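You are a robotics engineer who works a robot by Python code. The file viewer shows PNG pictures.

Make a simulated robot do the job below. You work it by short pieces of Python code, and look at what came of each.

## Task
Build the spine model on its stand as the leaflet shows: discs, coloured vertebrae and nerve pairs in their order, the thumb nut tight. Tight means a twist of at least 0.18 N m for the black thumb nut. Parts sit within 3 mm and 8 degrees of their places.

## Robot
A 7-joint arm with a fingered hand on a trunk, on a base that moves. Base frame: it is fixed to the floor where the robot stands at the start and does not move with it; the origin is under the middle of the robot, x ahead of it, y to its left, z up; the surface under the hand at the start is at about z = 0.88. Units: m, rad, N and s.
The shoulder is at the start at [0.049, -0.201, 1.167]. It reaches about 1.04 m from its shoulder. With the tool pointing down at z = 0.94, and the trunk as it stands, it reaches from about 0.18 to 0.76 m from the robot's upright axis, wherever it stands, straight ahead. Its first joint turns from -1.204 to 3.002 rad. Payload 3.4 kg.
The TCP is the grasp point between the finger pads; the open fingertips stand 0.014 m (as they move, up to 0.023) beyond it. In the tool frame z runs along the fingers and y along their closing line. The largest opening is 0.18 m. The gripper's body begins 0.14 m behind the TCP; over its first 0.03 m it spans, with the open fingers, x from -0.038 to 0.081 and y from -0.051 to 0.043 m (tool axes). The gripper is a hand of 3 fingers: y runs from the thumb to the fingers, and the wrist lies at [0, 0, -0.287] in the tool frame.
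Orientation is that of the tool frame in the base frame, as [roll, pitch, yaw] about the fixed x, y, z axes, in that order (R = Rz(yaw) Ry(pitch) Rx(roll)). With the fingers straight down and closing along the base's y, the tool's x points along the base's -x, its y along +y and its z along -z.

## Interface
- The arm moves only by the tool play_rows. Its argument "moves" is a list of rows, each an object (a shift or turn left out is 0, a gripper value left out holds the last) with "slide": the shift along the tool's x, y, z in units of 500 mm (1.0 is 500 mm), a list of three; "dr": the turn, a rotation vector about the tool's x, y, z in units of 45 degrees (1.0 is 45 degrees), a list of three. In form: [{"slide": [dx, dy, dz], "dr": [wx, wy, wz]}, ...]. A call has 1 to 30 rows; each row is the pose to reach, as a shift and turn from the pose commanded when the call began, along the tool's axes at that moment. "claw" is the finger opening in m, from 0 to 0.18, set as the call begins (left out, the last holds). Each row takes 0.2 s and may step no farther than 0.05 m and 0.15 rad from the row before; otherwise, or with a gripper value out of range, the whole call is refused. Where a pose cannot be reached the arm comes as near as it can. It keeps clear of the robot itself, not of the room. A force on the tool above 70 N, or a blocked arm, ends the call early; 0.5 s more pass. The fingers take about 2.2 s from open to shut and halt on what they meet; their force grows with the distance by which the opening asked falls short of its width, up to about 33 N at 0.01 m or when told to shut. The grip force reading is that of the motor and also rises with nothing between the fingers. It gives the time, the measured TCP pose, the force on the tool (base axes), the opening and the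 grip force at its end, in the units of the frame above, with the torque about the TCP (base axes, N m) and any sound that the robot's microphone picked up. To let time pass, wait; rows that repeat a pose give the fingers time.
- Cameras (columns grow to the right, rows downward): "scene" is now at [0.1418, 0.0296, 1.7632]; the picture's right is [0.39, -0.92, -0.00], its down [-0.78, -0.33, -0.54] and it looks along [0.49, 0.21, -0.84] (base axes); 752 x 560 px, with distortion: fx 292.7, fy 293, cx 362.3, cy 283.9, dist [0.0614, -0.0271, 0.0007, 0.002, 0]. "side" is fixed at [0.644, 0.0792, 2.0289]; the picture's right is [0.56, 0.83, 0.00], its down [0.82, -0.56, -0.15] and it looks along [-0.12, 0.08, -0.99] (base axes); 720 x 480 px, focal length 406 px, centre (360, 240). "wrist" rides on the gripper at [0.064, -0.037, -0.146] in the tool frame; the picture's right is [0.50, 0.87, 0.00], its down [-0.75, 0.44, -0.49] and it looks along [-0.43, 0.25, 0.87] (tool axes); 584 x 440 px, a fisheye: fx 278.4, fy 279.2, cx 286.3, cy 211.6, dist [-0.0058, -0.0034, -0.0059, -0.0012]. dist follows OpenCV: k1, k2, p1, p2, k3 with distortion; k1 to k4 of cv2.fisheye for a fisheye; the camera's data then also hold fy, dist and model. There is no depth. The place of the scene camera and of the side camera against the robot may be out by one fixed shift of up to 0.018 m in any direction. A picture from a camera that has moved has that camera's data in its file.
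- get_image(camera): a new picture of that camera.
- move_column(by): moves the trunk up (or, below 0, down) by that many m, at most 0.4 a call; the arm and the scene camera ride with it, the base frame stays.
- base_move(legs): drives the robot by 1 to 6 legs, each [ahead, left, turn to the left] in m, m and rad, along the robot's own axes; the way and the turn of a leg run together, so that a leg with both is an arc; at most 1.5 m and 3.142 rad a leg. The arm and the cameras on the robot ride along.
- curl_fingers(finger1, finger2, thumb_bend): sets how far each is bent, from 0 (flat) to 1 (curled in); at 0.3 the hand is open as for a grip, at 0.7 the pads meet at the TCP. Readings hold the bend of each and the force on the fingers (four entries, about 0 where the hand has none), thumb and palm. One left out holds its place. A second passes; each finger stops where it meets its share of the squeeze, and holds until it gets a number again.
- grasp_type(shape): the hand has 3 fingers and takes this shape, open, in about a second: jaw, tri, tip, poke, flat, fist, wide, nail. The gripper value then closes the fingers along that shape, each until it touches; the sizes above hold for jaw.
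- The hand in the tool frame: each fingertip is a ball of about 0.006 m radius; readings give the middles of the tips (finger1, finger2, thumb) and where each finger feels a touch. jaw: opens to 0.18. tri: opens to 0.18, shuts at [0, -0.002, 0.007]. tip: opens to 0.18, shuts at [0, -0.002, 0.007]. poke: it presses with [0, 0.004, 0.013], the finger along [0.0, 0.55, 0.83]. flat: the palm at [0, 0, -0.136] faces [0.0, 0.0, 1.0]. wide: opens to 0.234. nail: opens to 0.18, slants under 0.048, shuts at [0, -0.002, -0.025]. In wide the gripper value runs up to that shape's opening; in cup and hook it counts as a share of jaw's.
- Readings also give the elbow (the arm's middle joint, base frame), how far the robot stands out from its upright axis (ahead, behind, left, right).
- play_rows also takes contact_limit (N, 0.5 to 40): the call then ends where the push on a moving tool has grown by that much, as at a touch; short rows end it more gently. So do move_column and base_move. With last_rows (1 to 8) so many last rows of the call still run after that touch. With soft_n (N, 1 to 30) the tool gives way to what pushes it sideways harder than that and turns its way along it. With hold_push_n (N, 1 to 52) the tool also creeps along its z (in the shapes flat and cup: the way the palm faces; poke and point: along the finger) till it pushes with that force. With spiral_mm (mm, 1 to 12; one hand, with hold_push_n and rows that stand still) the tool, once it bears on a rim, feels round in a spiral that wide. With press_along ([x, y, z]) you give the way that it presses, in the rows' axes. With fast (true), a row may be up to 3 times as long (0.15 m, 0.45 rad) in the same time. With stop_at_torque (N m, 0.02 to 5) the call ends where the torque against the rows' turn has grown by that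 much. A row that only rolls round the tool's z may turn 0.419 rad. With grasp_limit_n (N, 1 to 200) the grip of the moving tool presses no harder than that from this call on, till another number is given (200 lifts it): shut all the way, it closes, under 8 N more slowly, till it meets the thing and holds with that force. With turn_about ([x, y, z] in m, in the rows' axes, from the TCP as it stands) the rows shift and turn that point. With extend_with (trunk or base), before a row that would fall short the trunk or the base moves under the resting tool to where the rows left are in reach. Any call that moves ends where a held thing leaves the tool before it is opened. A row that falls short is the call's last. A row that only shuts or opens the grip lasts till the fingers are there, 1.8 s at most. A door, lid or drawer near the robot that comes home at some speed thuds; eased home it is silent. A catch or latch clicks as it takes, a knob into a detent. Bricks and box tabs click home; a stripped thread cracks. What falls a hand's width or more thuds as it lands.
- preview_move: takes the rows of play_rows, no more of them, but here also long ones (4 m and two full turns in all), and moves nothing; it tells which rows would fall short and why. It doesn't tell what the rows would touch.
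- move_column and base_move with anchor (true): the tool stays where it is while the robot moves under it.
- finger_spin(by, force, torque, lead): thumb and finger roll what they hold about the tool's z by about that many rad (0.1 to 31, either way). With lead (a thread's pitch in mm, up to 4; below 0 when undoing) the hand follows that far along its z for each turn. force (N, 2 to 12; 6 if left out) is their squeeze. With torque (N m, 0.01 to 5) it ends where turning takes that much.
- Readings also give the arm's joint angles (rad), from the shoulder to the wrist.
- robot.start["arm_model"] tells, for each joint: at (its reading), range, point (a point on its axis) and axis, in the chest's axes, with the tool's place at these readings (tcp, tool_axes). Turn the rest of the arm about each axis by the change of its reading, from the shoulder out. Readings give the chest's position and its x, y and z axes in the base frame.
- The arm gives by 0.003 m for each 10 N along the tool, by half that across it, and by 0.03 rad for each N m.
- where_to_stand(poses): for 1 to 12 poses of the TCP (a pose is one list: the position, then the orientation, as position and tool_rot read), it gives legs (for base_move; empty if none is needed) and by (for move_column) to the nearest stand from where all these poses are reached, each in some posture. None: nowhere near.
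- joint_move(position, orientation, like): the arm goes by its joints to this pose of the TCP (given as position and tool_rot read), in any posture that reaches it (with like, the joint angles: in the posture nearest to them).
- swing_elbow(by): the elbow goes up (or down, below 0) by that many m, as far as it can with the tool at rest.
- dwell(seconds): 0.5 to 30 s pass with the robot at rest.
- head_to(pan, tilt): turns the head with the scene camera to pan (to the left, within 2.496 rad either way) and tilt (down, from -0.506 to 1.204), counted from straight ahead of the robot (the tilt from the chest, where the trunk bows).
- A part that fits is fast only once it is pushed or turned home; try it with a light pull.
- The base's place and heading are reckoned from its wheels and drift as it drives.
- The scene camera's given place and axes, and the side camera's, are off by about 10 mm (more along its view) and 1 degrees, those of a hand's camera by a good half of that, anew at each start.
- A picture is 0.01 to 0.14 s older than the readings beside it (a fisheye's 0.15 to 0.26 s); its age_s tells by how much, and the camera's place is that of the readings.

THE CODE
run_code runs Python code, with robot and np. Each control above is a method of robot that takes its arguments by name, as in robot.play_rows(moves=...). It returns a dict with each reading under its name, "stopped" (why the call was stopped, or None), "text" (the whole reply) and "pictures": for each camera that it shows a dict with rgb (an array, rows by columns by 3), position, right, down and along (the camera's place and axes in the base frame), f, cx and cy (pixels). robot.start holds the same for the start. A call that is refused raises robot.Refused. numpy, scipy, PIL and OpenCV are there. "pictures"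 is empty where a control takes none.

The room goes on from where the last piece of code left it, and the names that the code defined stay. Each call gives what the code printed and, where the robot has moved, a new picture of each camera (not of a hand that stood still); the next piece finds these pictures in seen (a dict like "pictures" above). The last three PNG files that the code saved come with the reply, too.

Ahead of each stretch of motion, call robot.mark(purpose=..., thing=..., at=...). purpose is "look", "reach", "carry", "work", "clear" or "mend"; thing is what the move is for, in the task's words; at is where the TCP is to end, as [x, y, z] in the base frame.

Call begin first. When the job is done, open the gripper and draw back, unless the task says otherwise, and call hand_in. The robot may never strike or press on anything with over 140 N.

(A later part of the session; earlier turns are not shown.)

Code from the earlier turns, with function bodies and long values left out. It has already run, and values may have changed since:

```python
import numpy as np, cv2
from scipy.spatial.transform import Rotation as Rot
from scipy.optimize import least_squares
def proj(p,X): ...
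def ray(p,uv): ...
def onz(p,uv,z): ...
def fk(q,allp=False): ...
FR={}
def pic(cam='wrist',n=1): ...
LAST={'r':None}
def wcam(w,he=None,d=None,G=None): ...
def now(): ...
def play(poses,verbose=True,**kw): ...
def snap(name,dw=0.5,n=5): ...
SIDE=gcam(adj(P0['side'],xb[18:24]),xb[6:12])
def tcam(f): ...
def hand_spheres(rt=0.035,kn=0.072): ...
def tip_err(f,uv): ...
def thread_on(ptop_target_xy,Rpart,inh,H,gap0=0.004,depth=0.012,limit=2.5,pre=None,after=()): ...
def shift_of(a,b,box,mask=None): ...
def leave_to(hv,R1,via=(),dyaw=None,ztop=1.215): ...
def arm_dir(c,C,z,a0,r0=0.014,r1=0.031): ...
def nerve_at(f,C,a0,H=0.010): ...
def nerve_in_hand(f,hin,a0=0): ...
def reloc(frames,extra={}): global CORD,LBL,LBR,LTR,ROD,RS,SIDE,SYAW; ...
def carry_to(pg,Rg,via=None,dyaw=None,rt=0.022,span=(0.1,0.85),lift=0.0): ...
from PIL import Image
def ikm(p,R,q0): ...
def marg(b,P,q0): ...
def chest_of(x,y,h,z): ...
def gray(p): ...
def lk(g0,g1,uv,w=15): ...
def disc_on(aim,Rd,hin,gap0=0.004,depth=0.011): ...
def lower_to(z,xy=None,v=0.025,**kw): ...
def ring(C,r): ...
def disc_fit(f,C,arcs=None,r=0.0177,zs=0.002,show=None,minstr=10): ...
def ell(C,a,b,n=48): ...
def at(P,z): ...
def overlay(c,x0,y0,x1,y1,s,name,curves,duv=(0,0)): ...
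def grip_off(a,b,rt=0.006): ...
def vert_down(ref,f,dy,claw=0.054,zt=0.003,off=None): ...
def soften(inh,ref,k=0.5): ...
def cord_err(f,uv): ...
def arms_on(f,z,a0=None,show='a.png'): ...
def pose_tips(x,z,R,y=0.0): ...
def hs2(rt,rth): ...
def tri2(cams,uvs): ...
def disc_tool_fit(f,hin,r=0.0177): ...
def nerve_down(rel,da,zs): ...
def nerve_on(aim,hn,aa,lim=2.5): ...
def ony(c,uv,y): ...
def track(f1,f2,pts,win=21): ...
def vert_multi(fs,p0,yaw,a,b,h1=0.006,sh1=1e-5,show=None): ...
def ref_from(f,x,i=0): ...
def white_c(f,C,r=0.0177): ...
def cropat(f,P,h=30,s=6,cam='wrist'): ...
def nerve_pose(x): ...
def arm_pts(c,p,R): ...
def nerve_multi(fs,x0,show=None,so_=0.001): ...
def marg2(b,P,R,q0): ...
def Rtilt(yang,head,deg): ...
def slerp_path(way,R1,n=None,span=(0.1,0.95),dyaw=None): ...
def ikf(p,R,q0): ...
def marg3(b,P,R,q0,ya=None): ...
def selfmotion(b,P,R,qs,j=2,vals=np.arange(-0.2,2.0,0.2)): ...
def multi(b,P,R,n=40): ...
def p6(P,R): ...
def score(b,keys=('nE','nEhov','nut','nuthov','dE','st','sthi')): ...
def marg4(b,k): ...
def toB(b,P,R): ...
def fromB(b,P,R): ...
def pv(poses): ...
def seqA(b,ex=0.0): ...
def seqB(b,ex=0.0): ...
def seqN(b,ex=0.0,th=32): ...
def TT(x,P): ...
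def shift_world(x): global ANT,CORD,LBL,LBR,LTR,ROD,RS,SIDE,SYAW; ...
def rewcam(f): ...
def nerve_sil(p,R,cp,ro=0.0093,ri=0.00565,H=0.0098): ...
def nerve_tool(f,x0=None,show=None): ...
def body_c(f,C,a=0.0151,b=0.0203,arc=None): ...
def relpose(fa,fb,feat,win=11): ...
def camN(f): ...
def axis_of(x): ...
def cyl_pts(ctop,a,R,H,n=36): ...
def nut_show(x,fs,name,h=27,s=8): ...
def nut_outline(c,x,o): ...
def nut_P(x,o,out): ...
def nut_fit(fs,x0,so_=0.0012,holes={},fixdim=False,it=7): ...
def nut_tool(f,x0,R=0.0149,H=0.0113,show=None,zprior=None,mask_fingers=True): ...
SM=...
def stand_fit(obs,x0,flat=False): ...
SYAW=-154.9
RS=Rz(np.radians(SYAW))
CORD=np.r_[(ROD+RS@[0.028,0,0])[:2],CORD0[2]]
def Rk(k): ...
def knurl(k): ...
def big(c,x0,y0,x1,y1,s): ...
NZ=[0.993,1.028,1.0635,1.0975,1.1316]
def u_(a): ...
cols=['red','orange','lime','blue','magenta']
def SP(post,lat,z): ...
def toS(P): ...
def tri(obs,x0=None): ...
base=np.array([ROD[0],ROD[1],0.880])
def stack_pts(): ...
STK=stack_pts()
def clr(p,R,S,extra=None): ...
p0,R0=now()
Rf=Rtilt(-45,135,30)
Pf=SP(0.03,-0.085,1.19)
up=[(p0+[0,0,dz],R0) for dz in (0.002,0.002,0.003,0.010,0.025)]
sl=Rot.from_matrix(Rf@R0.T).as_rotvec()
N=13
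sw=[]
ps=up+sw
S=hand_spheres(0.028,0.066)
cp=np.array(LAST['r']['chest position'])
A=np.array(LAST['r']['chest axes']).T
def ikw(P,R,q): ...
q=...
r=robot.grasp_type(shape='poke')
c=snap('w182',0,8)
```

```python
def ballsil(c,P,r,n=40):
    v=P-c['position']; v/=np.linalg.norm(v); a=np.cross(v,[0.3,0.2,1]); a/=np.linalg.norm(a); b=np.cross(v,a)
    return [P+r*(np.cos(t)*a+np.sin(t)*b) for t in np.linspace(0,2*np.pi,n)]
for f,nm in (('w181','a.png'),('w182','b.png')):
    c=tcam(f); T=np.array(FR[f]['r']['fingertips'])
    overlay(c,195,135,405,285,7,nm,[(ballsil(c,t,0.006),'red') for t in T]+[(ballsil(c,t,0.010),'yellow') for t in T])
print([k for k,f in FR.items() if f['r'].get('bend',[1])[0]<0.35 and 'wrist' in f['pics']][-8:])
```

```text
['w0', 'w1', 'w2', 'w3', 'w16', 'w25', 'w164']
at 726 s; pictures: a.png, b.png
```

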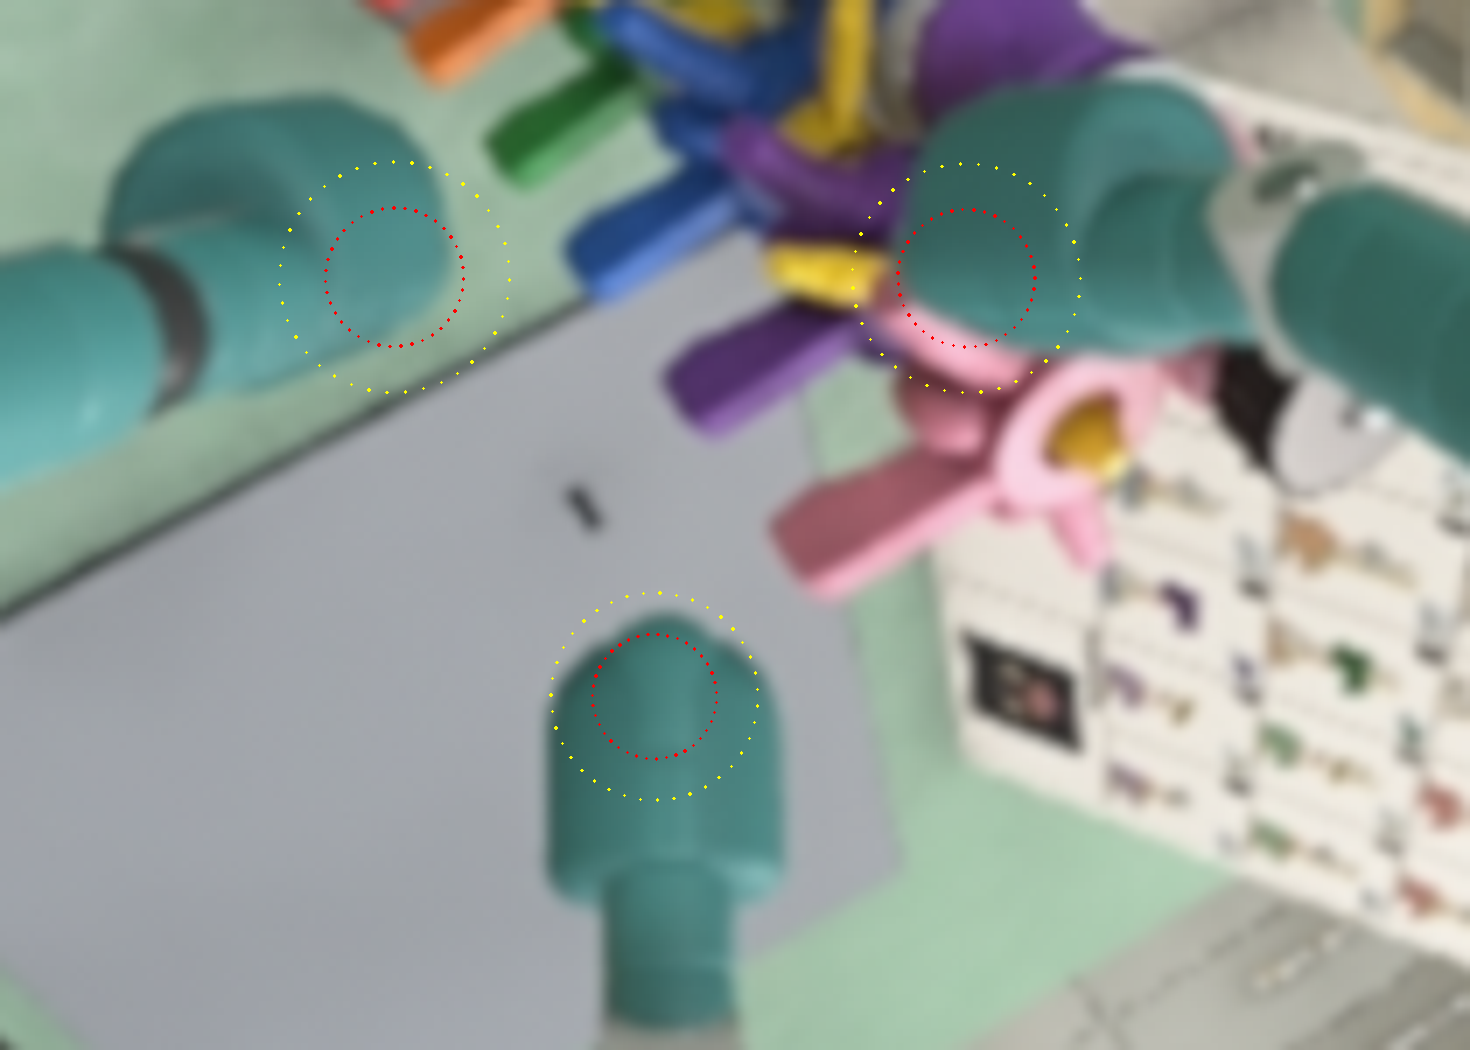

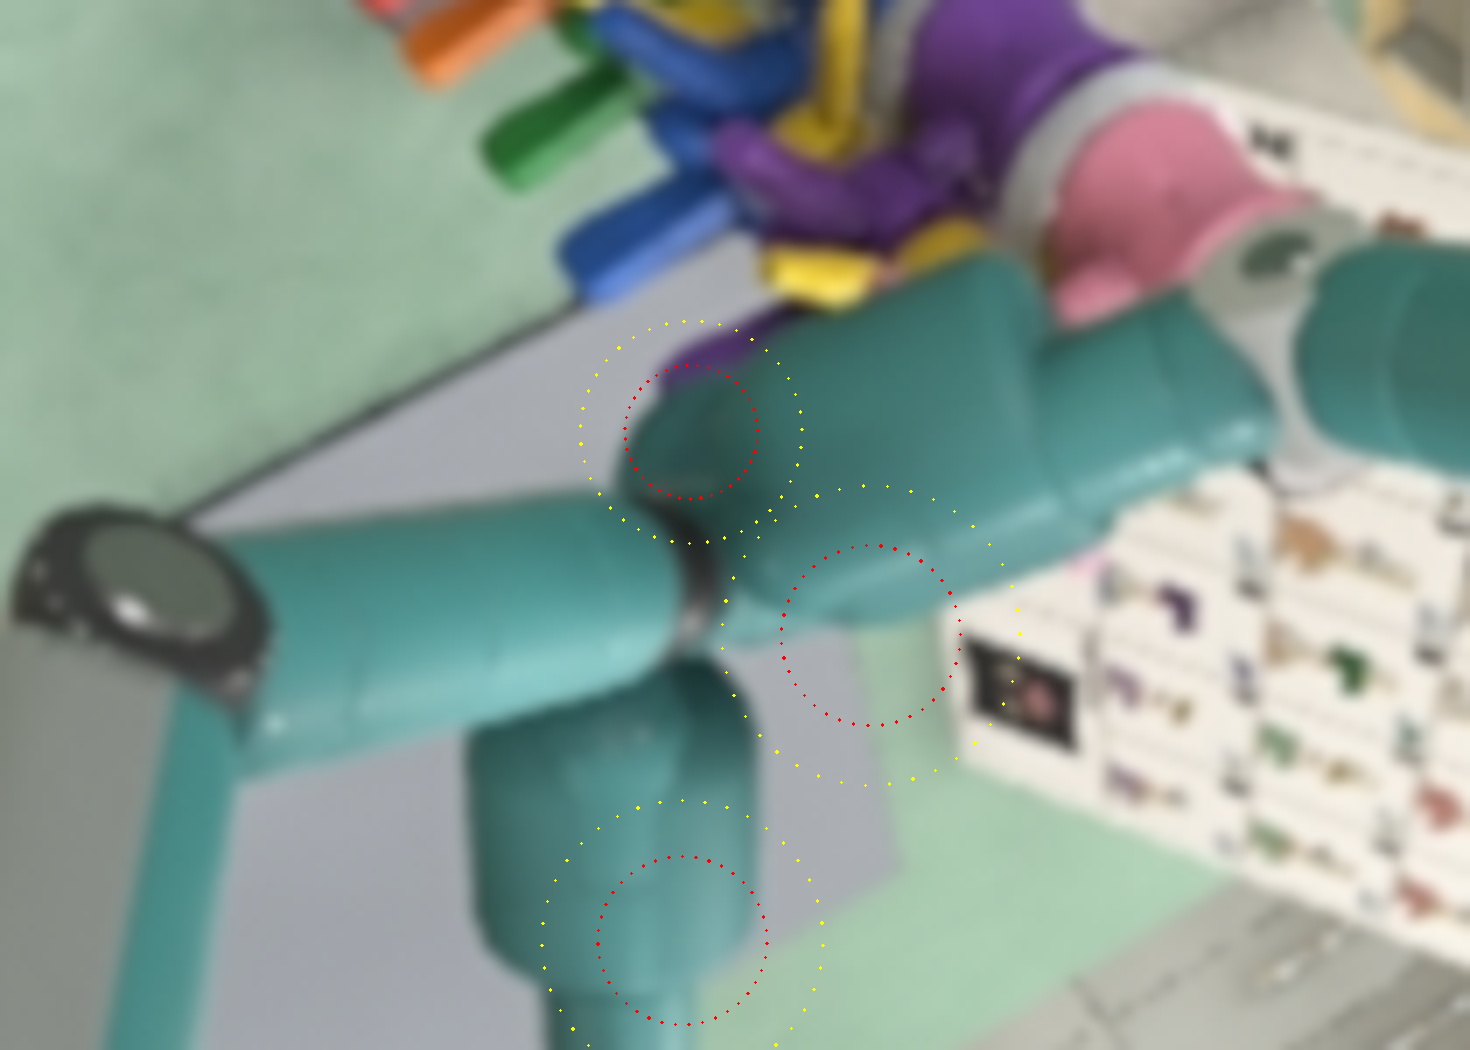

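```python
def inplane(c,uv,az):
    n=np.array([-np.sin(np.radians(az)),np.cos(np.radians(az)),0]); d=ray(c,*uv) if ray.__code__.co_argcount==3 else ray(c,uv)
    d=np.array(d).ravel()[-3:]; t=-(c['position']@n)/(d@n); P=c['position']+t*d; return np.array([P@u_(az),P[2]])*1e3
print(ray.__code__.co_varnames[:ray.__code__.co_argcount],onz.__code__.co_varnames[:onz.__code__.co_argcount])
Image.fromarray(big(FR['w182']['pics']['wrist'],130,130,530,440,4)).save('a.png')
Image.fromarray(big(FR['w164']['pics']['wrist'],0,60,584,440,3)).save('b.png')
Image.fromarray(big(FR['w181']['pics']['wrist'],90,130,490,440,4)).save('c.png')
```

```text
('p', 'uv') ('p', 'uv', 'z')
at 726 s; pictures: a.png, b.png, c.png
```

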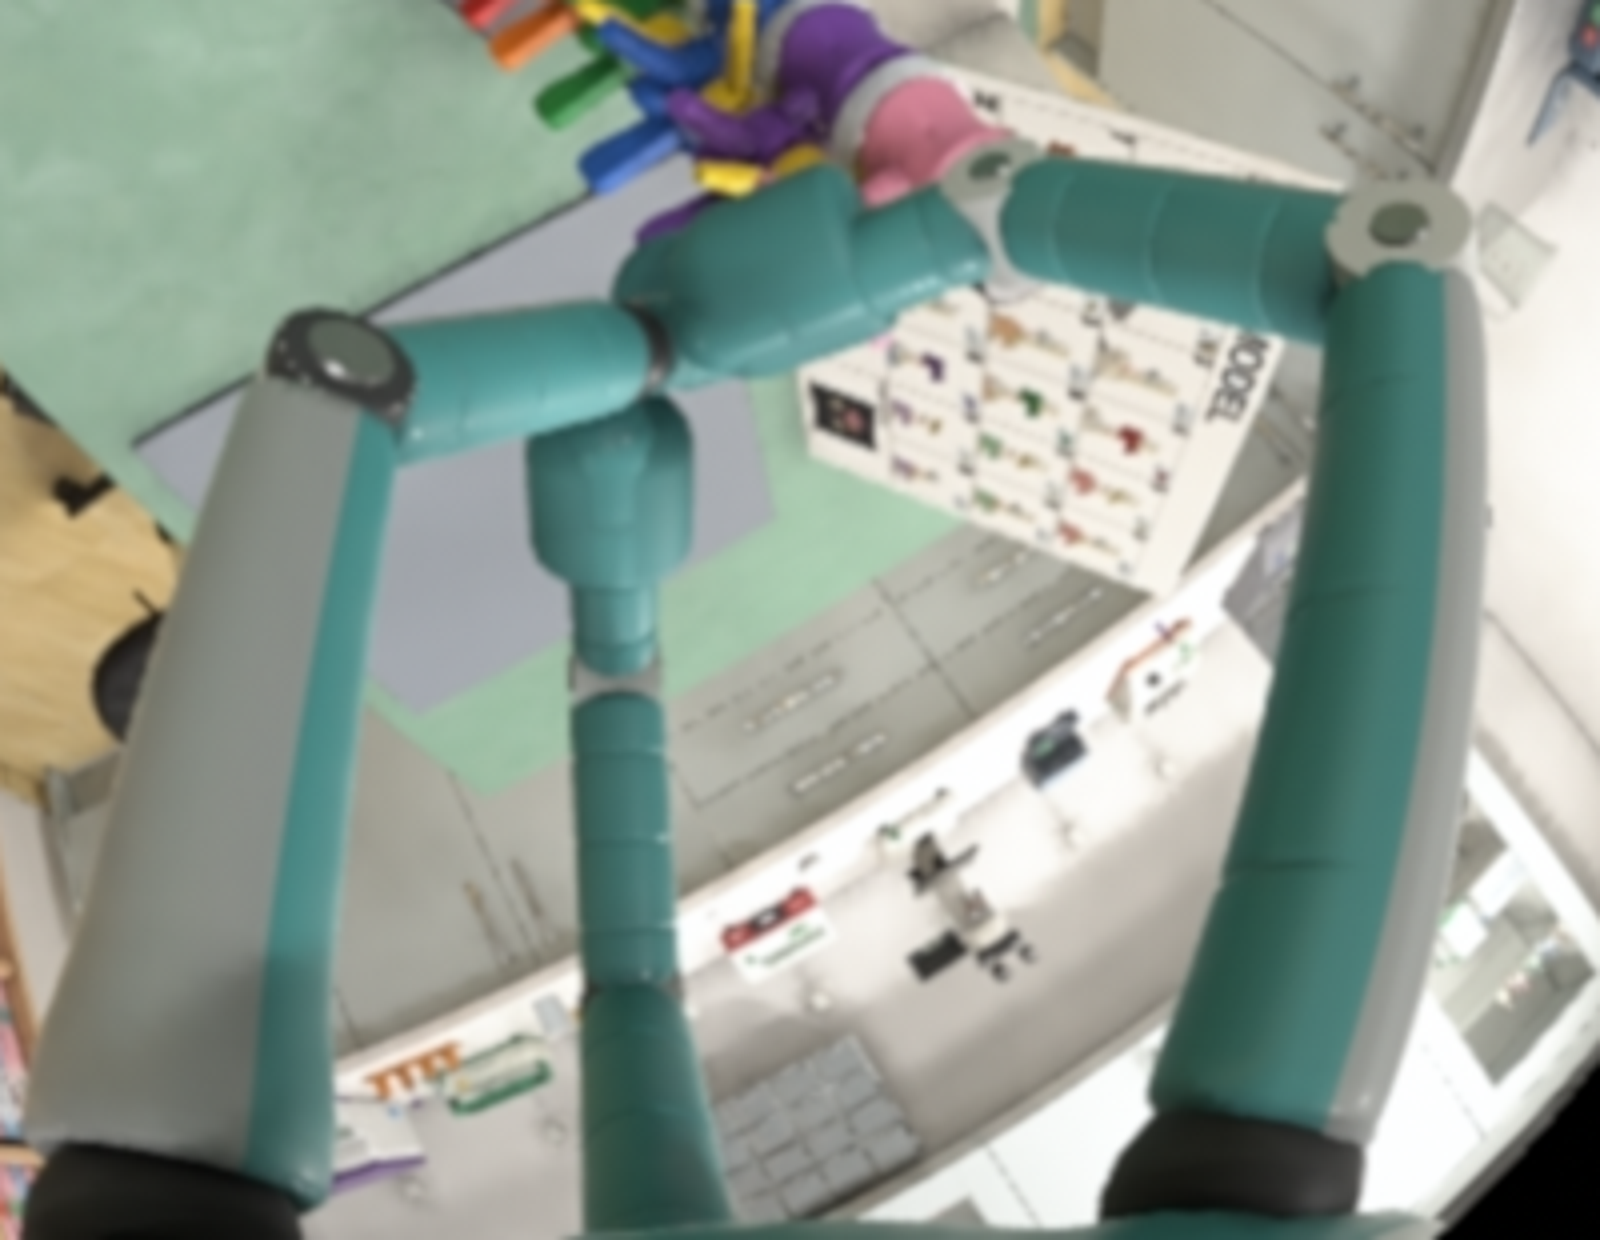

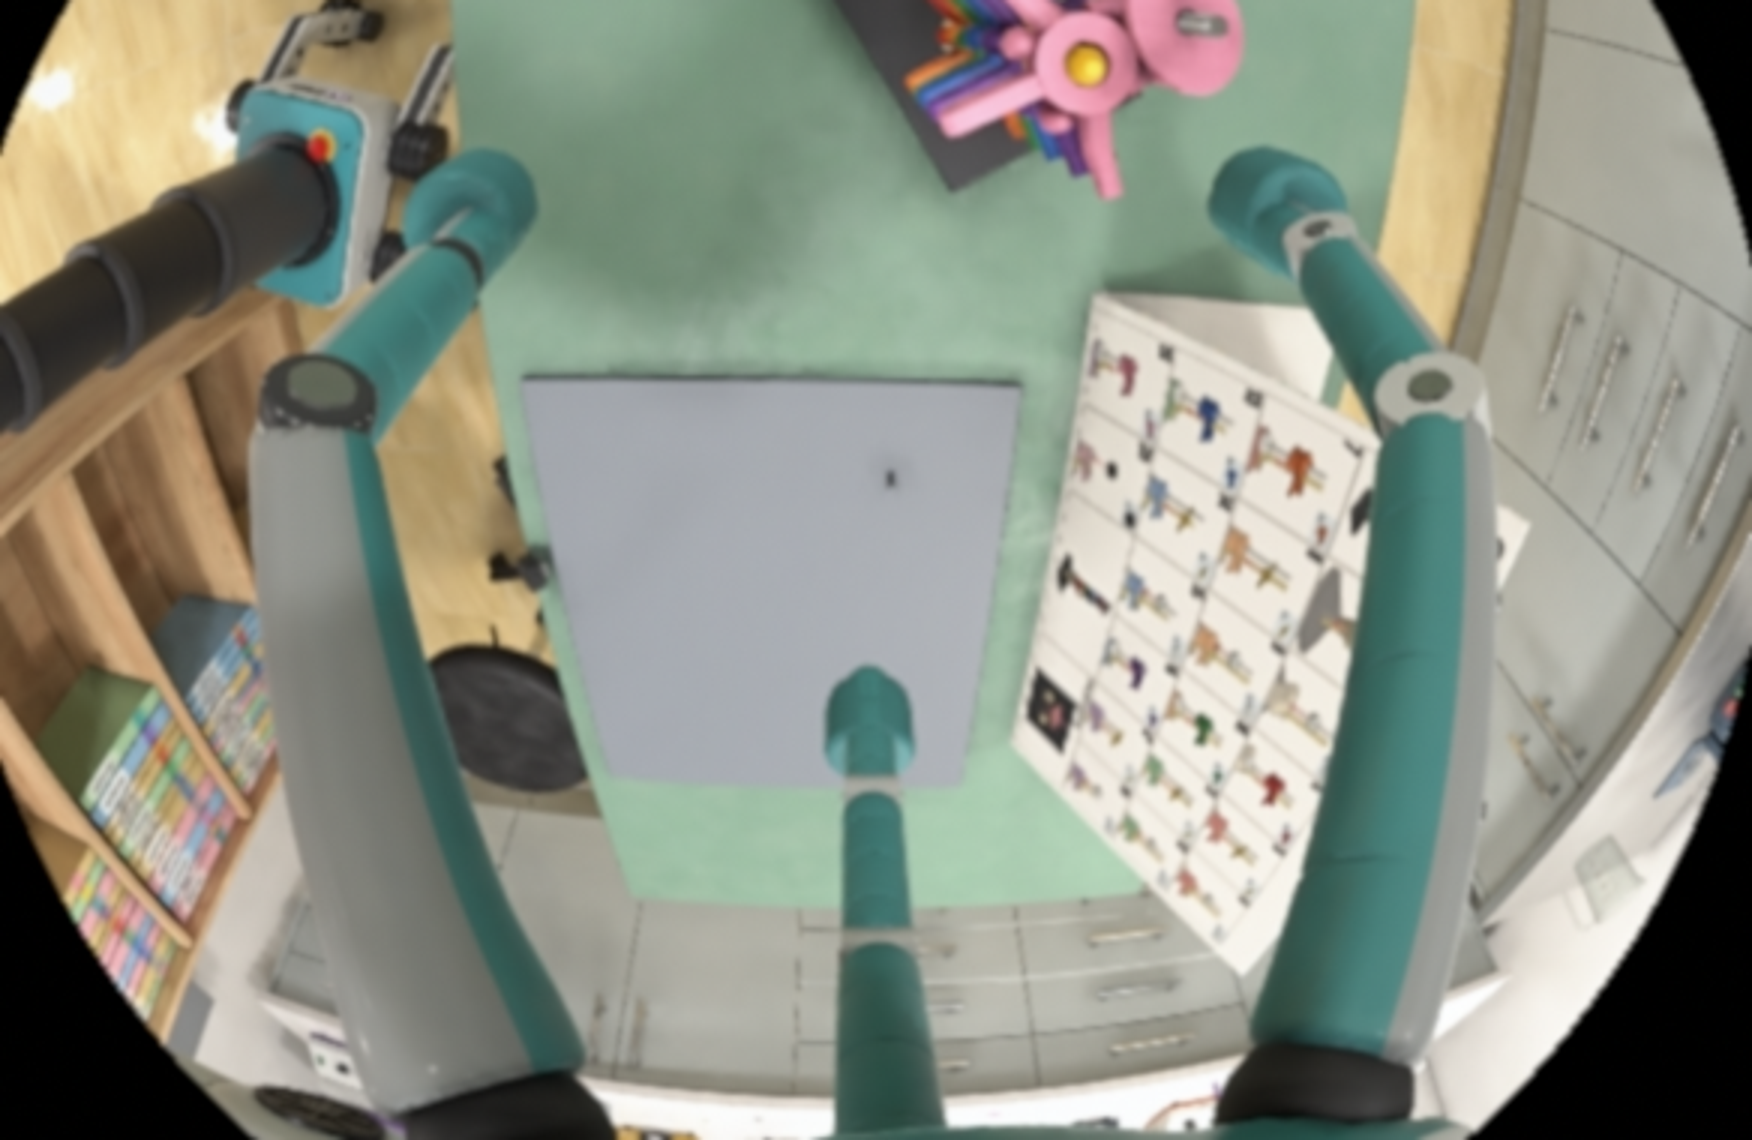

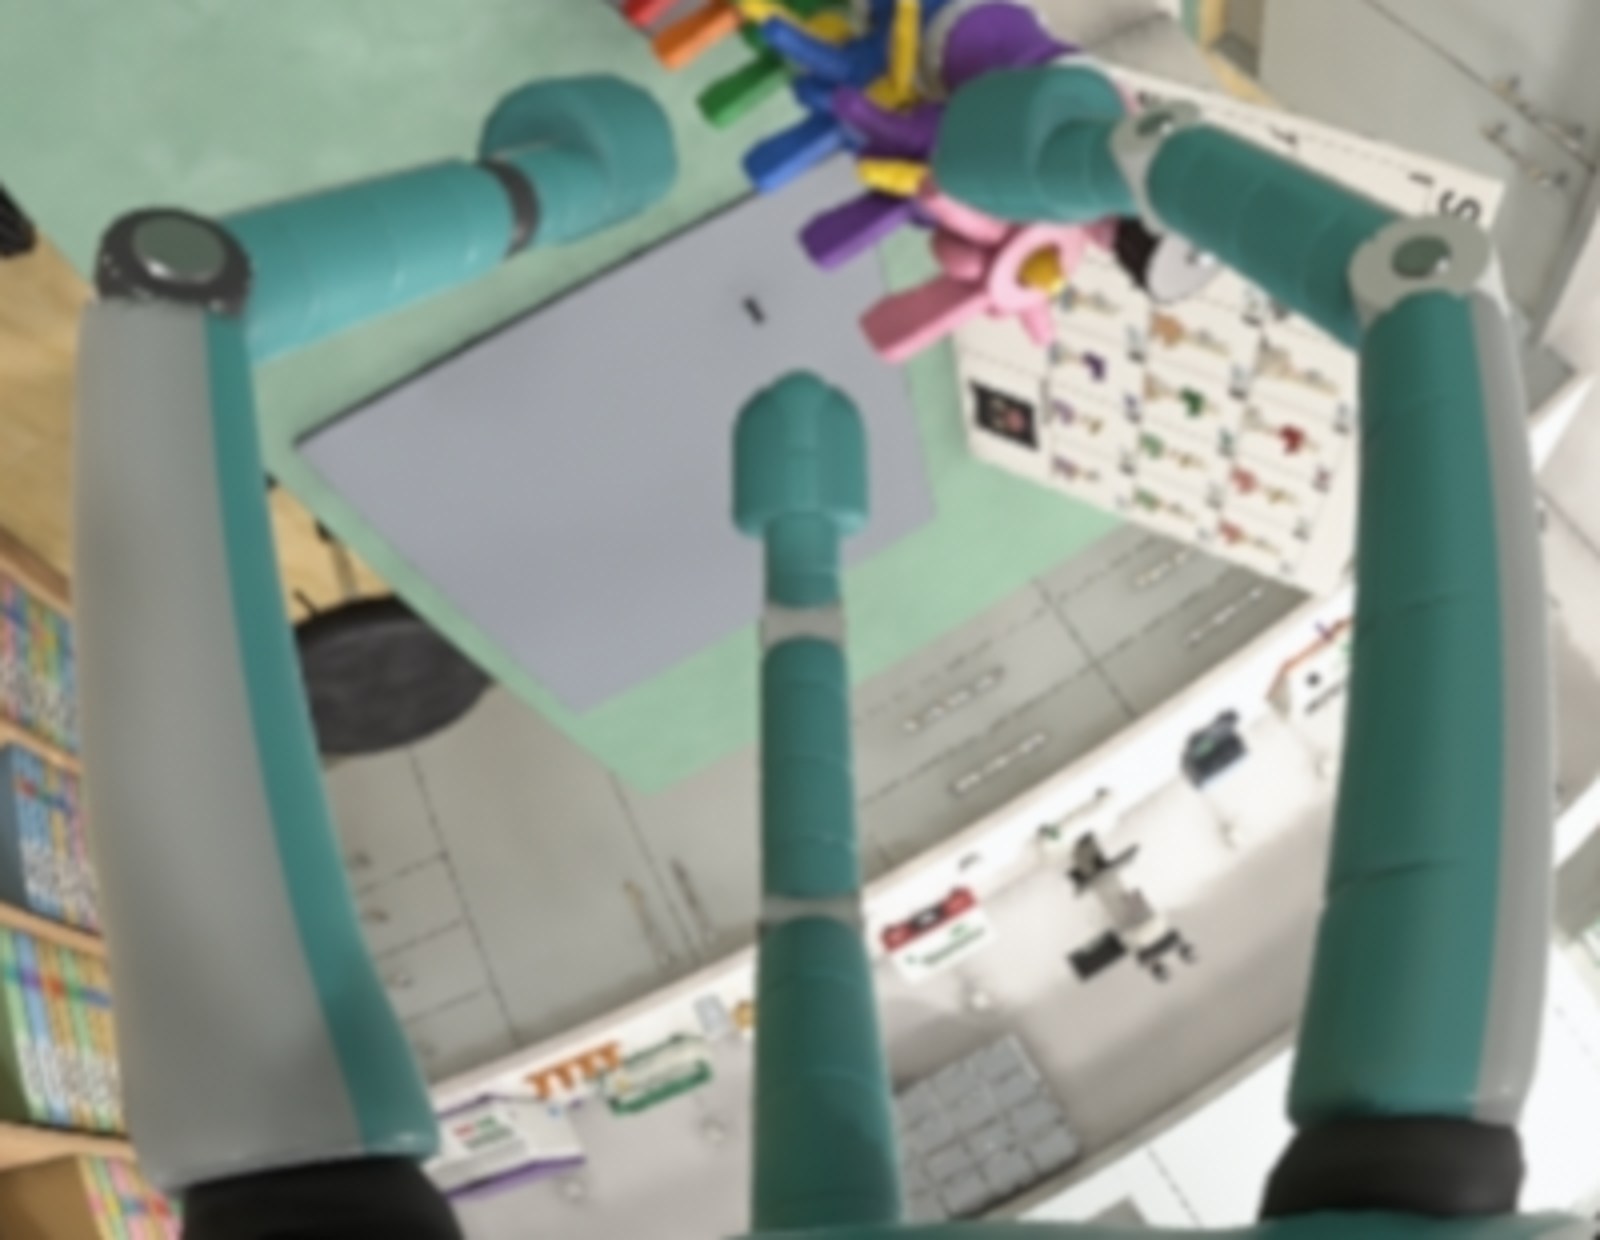

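```python
def inplane(c,uv,az,off):
    n=np.array([-np.sin(np.radians(az)),np.cos(np.radians(az)),0]); n*=np.sign(n@c['position']); d=np.array(ray(c,np.array(uv)-0.5)).ravel()[-3:]
    t=(off-c['position']@n)/(d@n); P=c['position']+t*d; return np.round(np.array([P@u_(az),P[2]])*1e3,1)
for f,L in (('w182',[('f1 kn',(480,185.5),30,.009),('f1 dip',(377.5,171.7),30,.008),('f1 pad end',(297,214),30,0),('th kn',(217.5,218),270,.009),('th dip',(293.7,216),270,0)]),
            ('w181',[('f1 kn',(445,194.5),30,.009),('f1 dip',(380,160.5),30,.008),('th kn',(134.5,192),270,.009),('th dip',(217,183),270,0)]),
            ('w164',[('f1 kn',(476.7,188.3),30,.009),('f1 dip',(439.3,136.7),30,.008),('th kn',(107.3,188.3),270,.009)])):
    for nm,uv,az,off in L: print(f,nm,inplane(tcam(f),uv,az,off))
    print(FR[f]['r']['fingertips'])
c=wcam(FR['w182']['pics']['wrist'])
cur=[]
for z,col in zip(NZ,cols):
    cur.append(([SP(0,-t,z) for t in np.linspace(0,0.035,15)],col))
    cur.append(([np.array([CORD[0],CORD[1],z])-0.035*u_(SYAW+90+a) for a in np.arange(-50,51,10)],col))
for z in NZ+[1.1664]: cur.append(([SP(0.002+0.009*t,-(0.012+0.024*t),z-0.009) for t in np.linspace(0,1,10)],'white'))
cur.append(([base+RS@SM[k] for k in SM],'cyan'))
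overlay(c,230,80,360,210,11,'a.png',cur)
c=wcam(FR['w181']['pics']['wrist'])
overlay(c,280,130,400,230,12,'b.png',cur)
cs=dict(SIDE); cs['rgb']=FR['w181']['pics']['side']['rgb']
cur=[]
for z,col in zip(NZ,cols):
    cur.append(([np.array([CORD[0],CORD[1],z])+0.035*u_(SYAW+90+a) for a in np.arange(-50,51,10)],col))
for z in NZ+[1.1664]:
    for s in (-1,1): cur.append(([SP(0.002+0.009*t,s*(0.012+0.024*t),z-0.009) for t in np.linspace(0,1,10)],'white'))
overlay(cs,465,140,535,210,17,'c.png',cur,duv=(-0.08,1.3))
```

```text
w182 f1 kn [ 76.7 -77.8]
w182 f1 dip [ 49.9 -32.6]
w182 f1 pad end [  3.  -18.7]
w182 th kn [ 37.9 -65. ]
w182 th dip [ -1.  -17.4]
[[0.0124, 0.0068, -0.04], [-0.0133, 0.0072, -0.0448], [-0.0003, 0.0022, 0.008]]
w181 f1 kn [ 64.3 -72.7]
w181 f1 dip [ 54.6 -23.1]
w181 th kn [ 67.9 -73.3]
w181 th dip [ 44.1 -22.7]
[[0.0249, 0.0152, 0.0072], [-0.0259, 0.0132, 0.0066], [0.0003, -0.028, 0.0071]]
w164 f1 kn [ 74.9 -78.3]
w164 f1 dip [ 87.  -29.5]
w164 th kn [ 76.1 -78.5]
[[0.0834, 0.0479, 0.0079], [-0.0825, 0.0472, 0.0079], [0.0, -0.0963, 0.008]]
at 726 s; pictures: a.png, b.png, c.png
```

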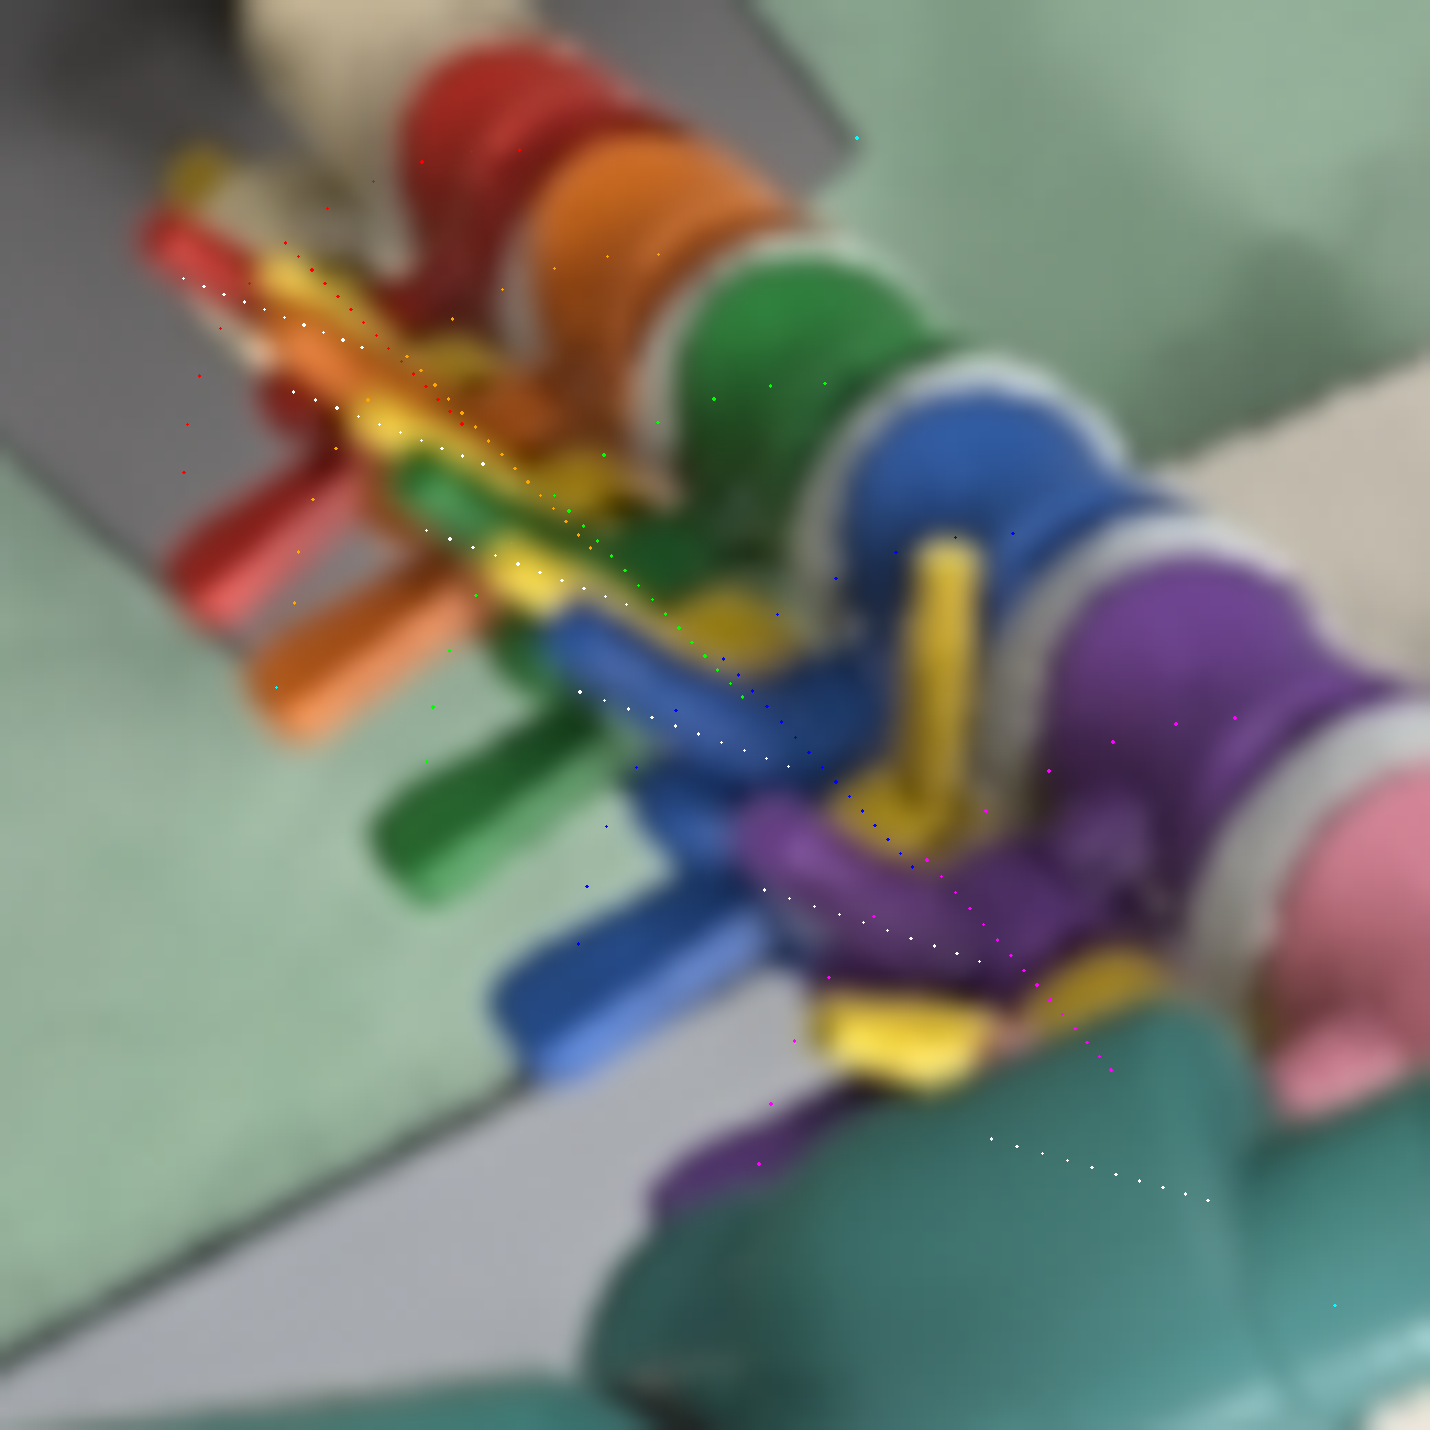

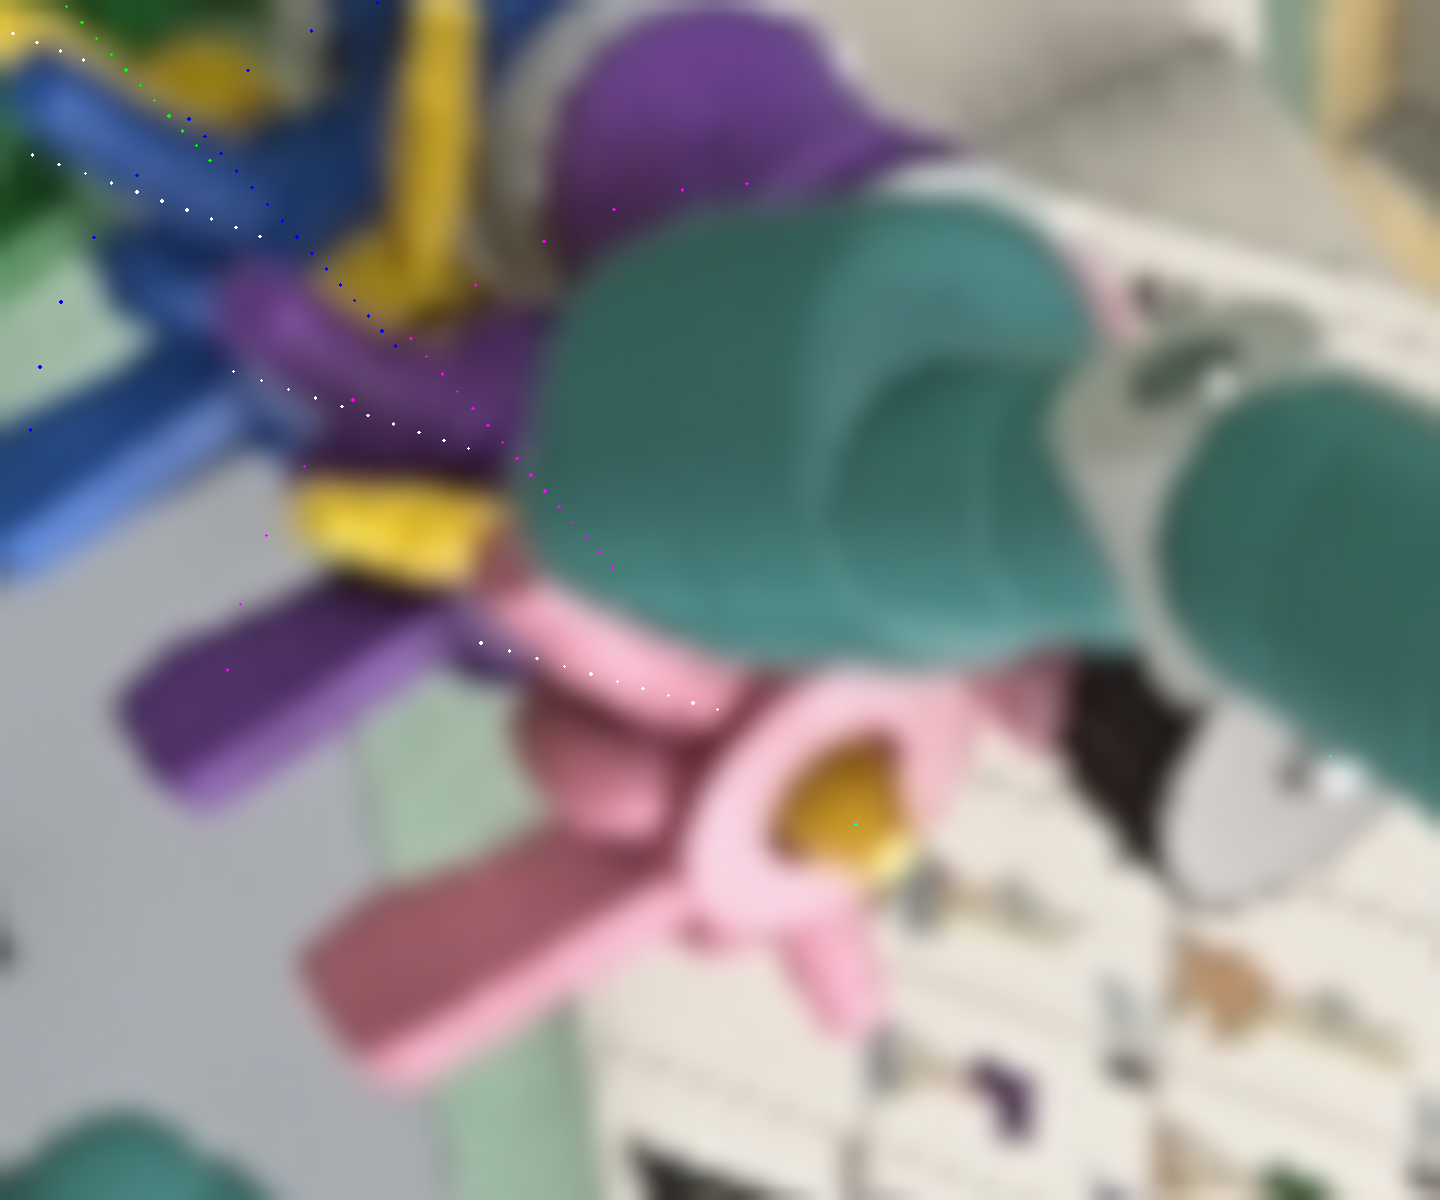

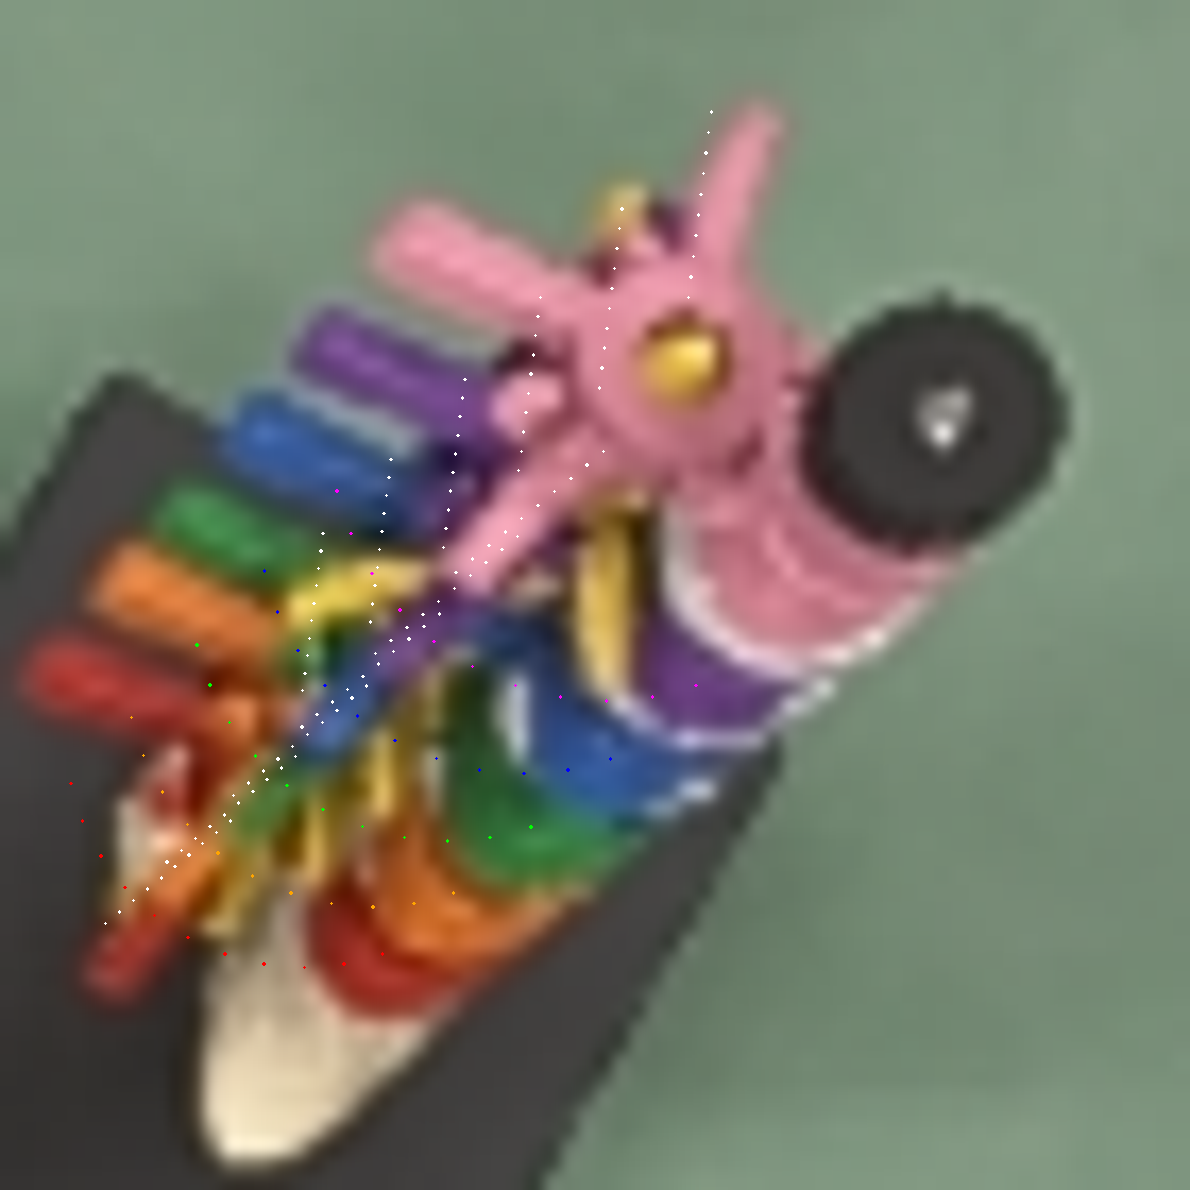

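```python
cw=wcam(FR['w182']['pics']['wrist']); cw1=wcam(FR['w181']['pics']['wrist']); cs=dict(SIDE)
DS=np.array([-0.1,1.3])
W_=lambda x,y:np.array([230+x/11-.5,80+y/11-.5]); S2_=lambda x,y:np.array([465+x/17-.5,140+y/17-.5])-DS
TP={}
for nm,w,s in (('red',W_(160,230),S2_(105,990)),('orange',W_(285,335),S2_(165,910)),('green',W_(412,478),S2_(245,835)),('blue',W_(565,630),S2_(318,755)),('purple',W_(765,822),S2_(385,675)),('pink',np.array([280+490/12-.5,130+545/12-.5]),S2_(462,580))):
    def f(x):
        o=[(proj(cw1 if nm=='pink' else cw,SP(x[0],-x[1],x[2]))[0]-w),(proj(cs,SP(x[0],x[1],x[2]))[0]-s)*2]
        if nm=='pink': o.append((proj(cs,SP(x[0],-x[1],x[2]))[0]-S2_(765,110))*2)
        return np.concatenate(o)
    so=least_squares(f,[0.01,0.04,1.1],x_scale=1e-3); TP[nm]=so.x; print(nm,so.x.round(4),so.fun.round(1))
for i,(w,s) in enumerate(((W_(265,265),S2_(215,935)),(W_(365,412),S2_(315,880)),(W_(495,555),S2_(382,818)),(W_(947,545),S2_(288,615)),(W_(825,1020),S2_(607,700)))):
    def f(x):
        C=SP(0,0,x[1]); d=x[2]*u_(SYAW+90+x[0]*1e3)
        return np.r_[proj(cw,C-d)[0]-w,(proj(cs,C+d)[0]-s)*2,(x[2]-0.035)/0.002]
    so=least_squares(f,[0,NZ[i],0.035],x_scale=1e-3); print('nerve',i+1,'angle %.1f z %.4f (%.4f) L %.4f'%(so.x[0]*1e3,so.x[1],NZ[i],so.x[2]),so.fun.round(1))
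```

```text
red [0.0084 0.0522 1.0024] [ 0.3 -0.1 -0.4  0. ]
orange [0.0077 0.0432 1.021 ] [-0.3  0.1  0.3  0. ]
green [0.0077 0.0402 1.053 ] [ 0.8 -0.3 -0.9 -0.1]
blue [0.0074 0.0356 1.0806] [ 0.8 -0.3 -1.  -0.2]
purple [0.0074 0.0351 1.1158] [-0.2  0.1  0.3  0.1]
pink [0.0067 0.039  1.1559] [ 0.5  1.7  1.   3.7 -2.1  0.3]
nerve 1 angle 5.8 z 0.9930 (0.9930) L 0.0340 [ 0.4  0.5 -0.4  0.8 -0.5]
nerve 2 angle 13.3 z 1.0285 (1.0280) L 0.0336 [ 0.3  1.  -1.   0.9 -0.7]
nerve 3 angle 14.1 z 1.0614 (1.0635) L 0.0334 [ 0.3  0.5 -0.6  0.9 -0.8]
nerve 4 angle -38.2 z 1.0980 (1.0975) L 0.0344 [ 0.1  0.2 -0.3  0.2 -0.3]
nerve 5 angle 26.5 z 1.1335 (1.1316) L 0.0349 [-0.7  1.1 -1.5 -0.5 -0. ]
at 726 s; pictures: none, as the robot has not moved
```

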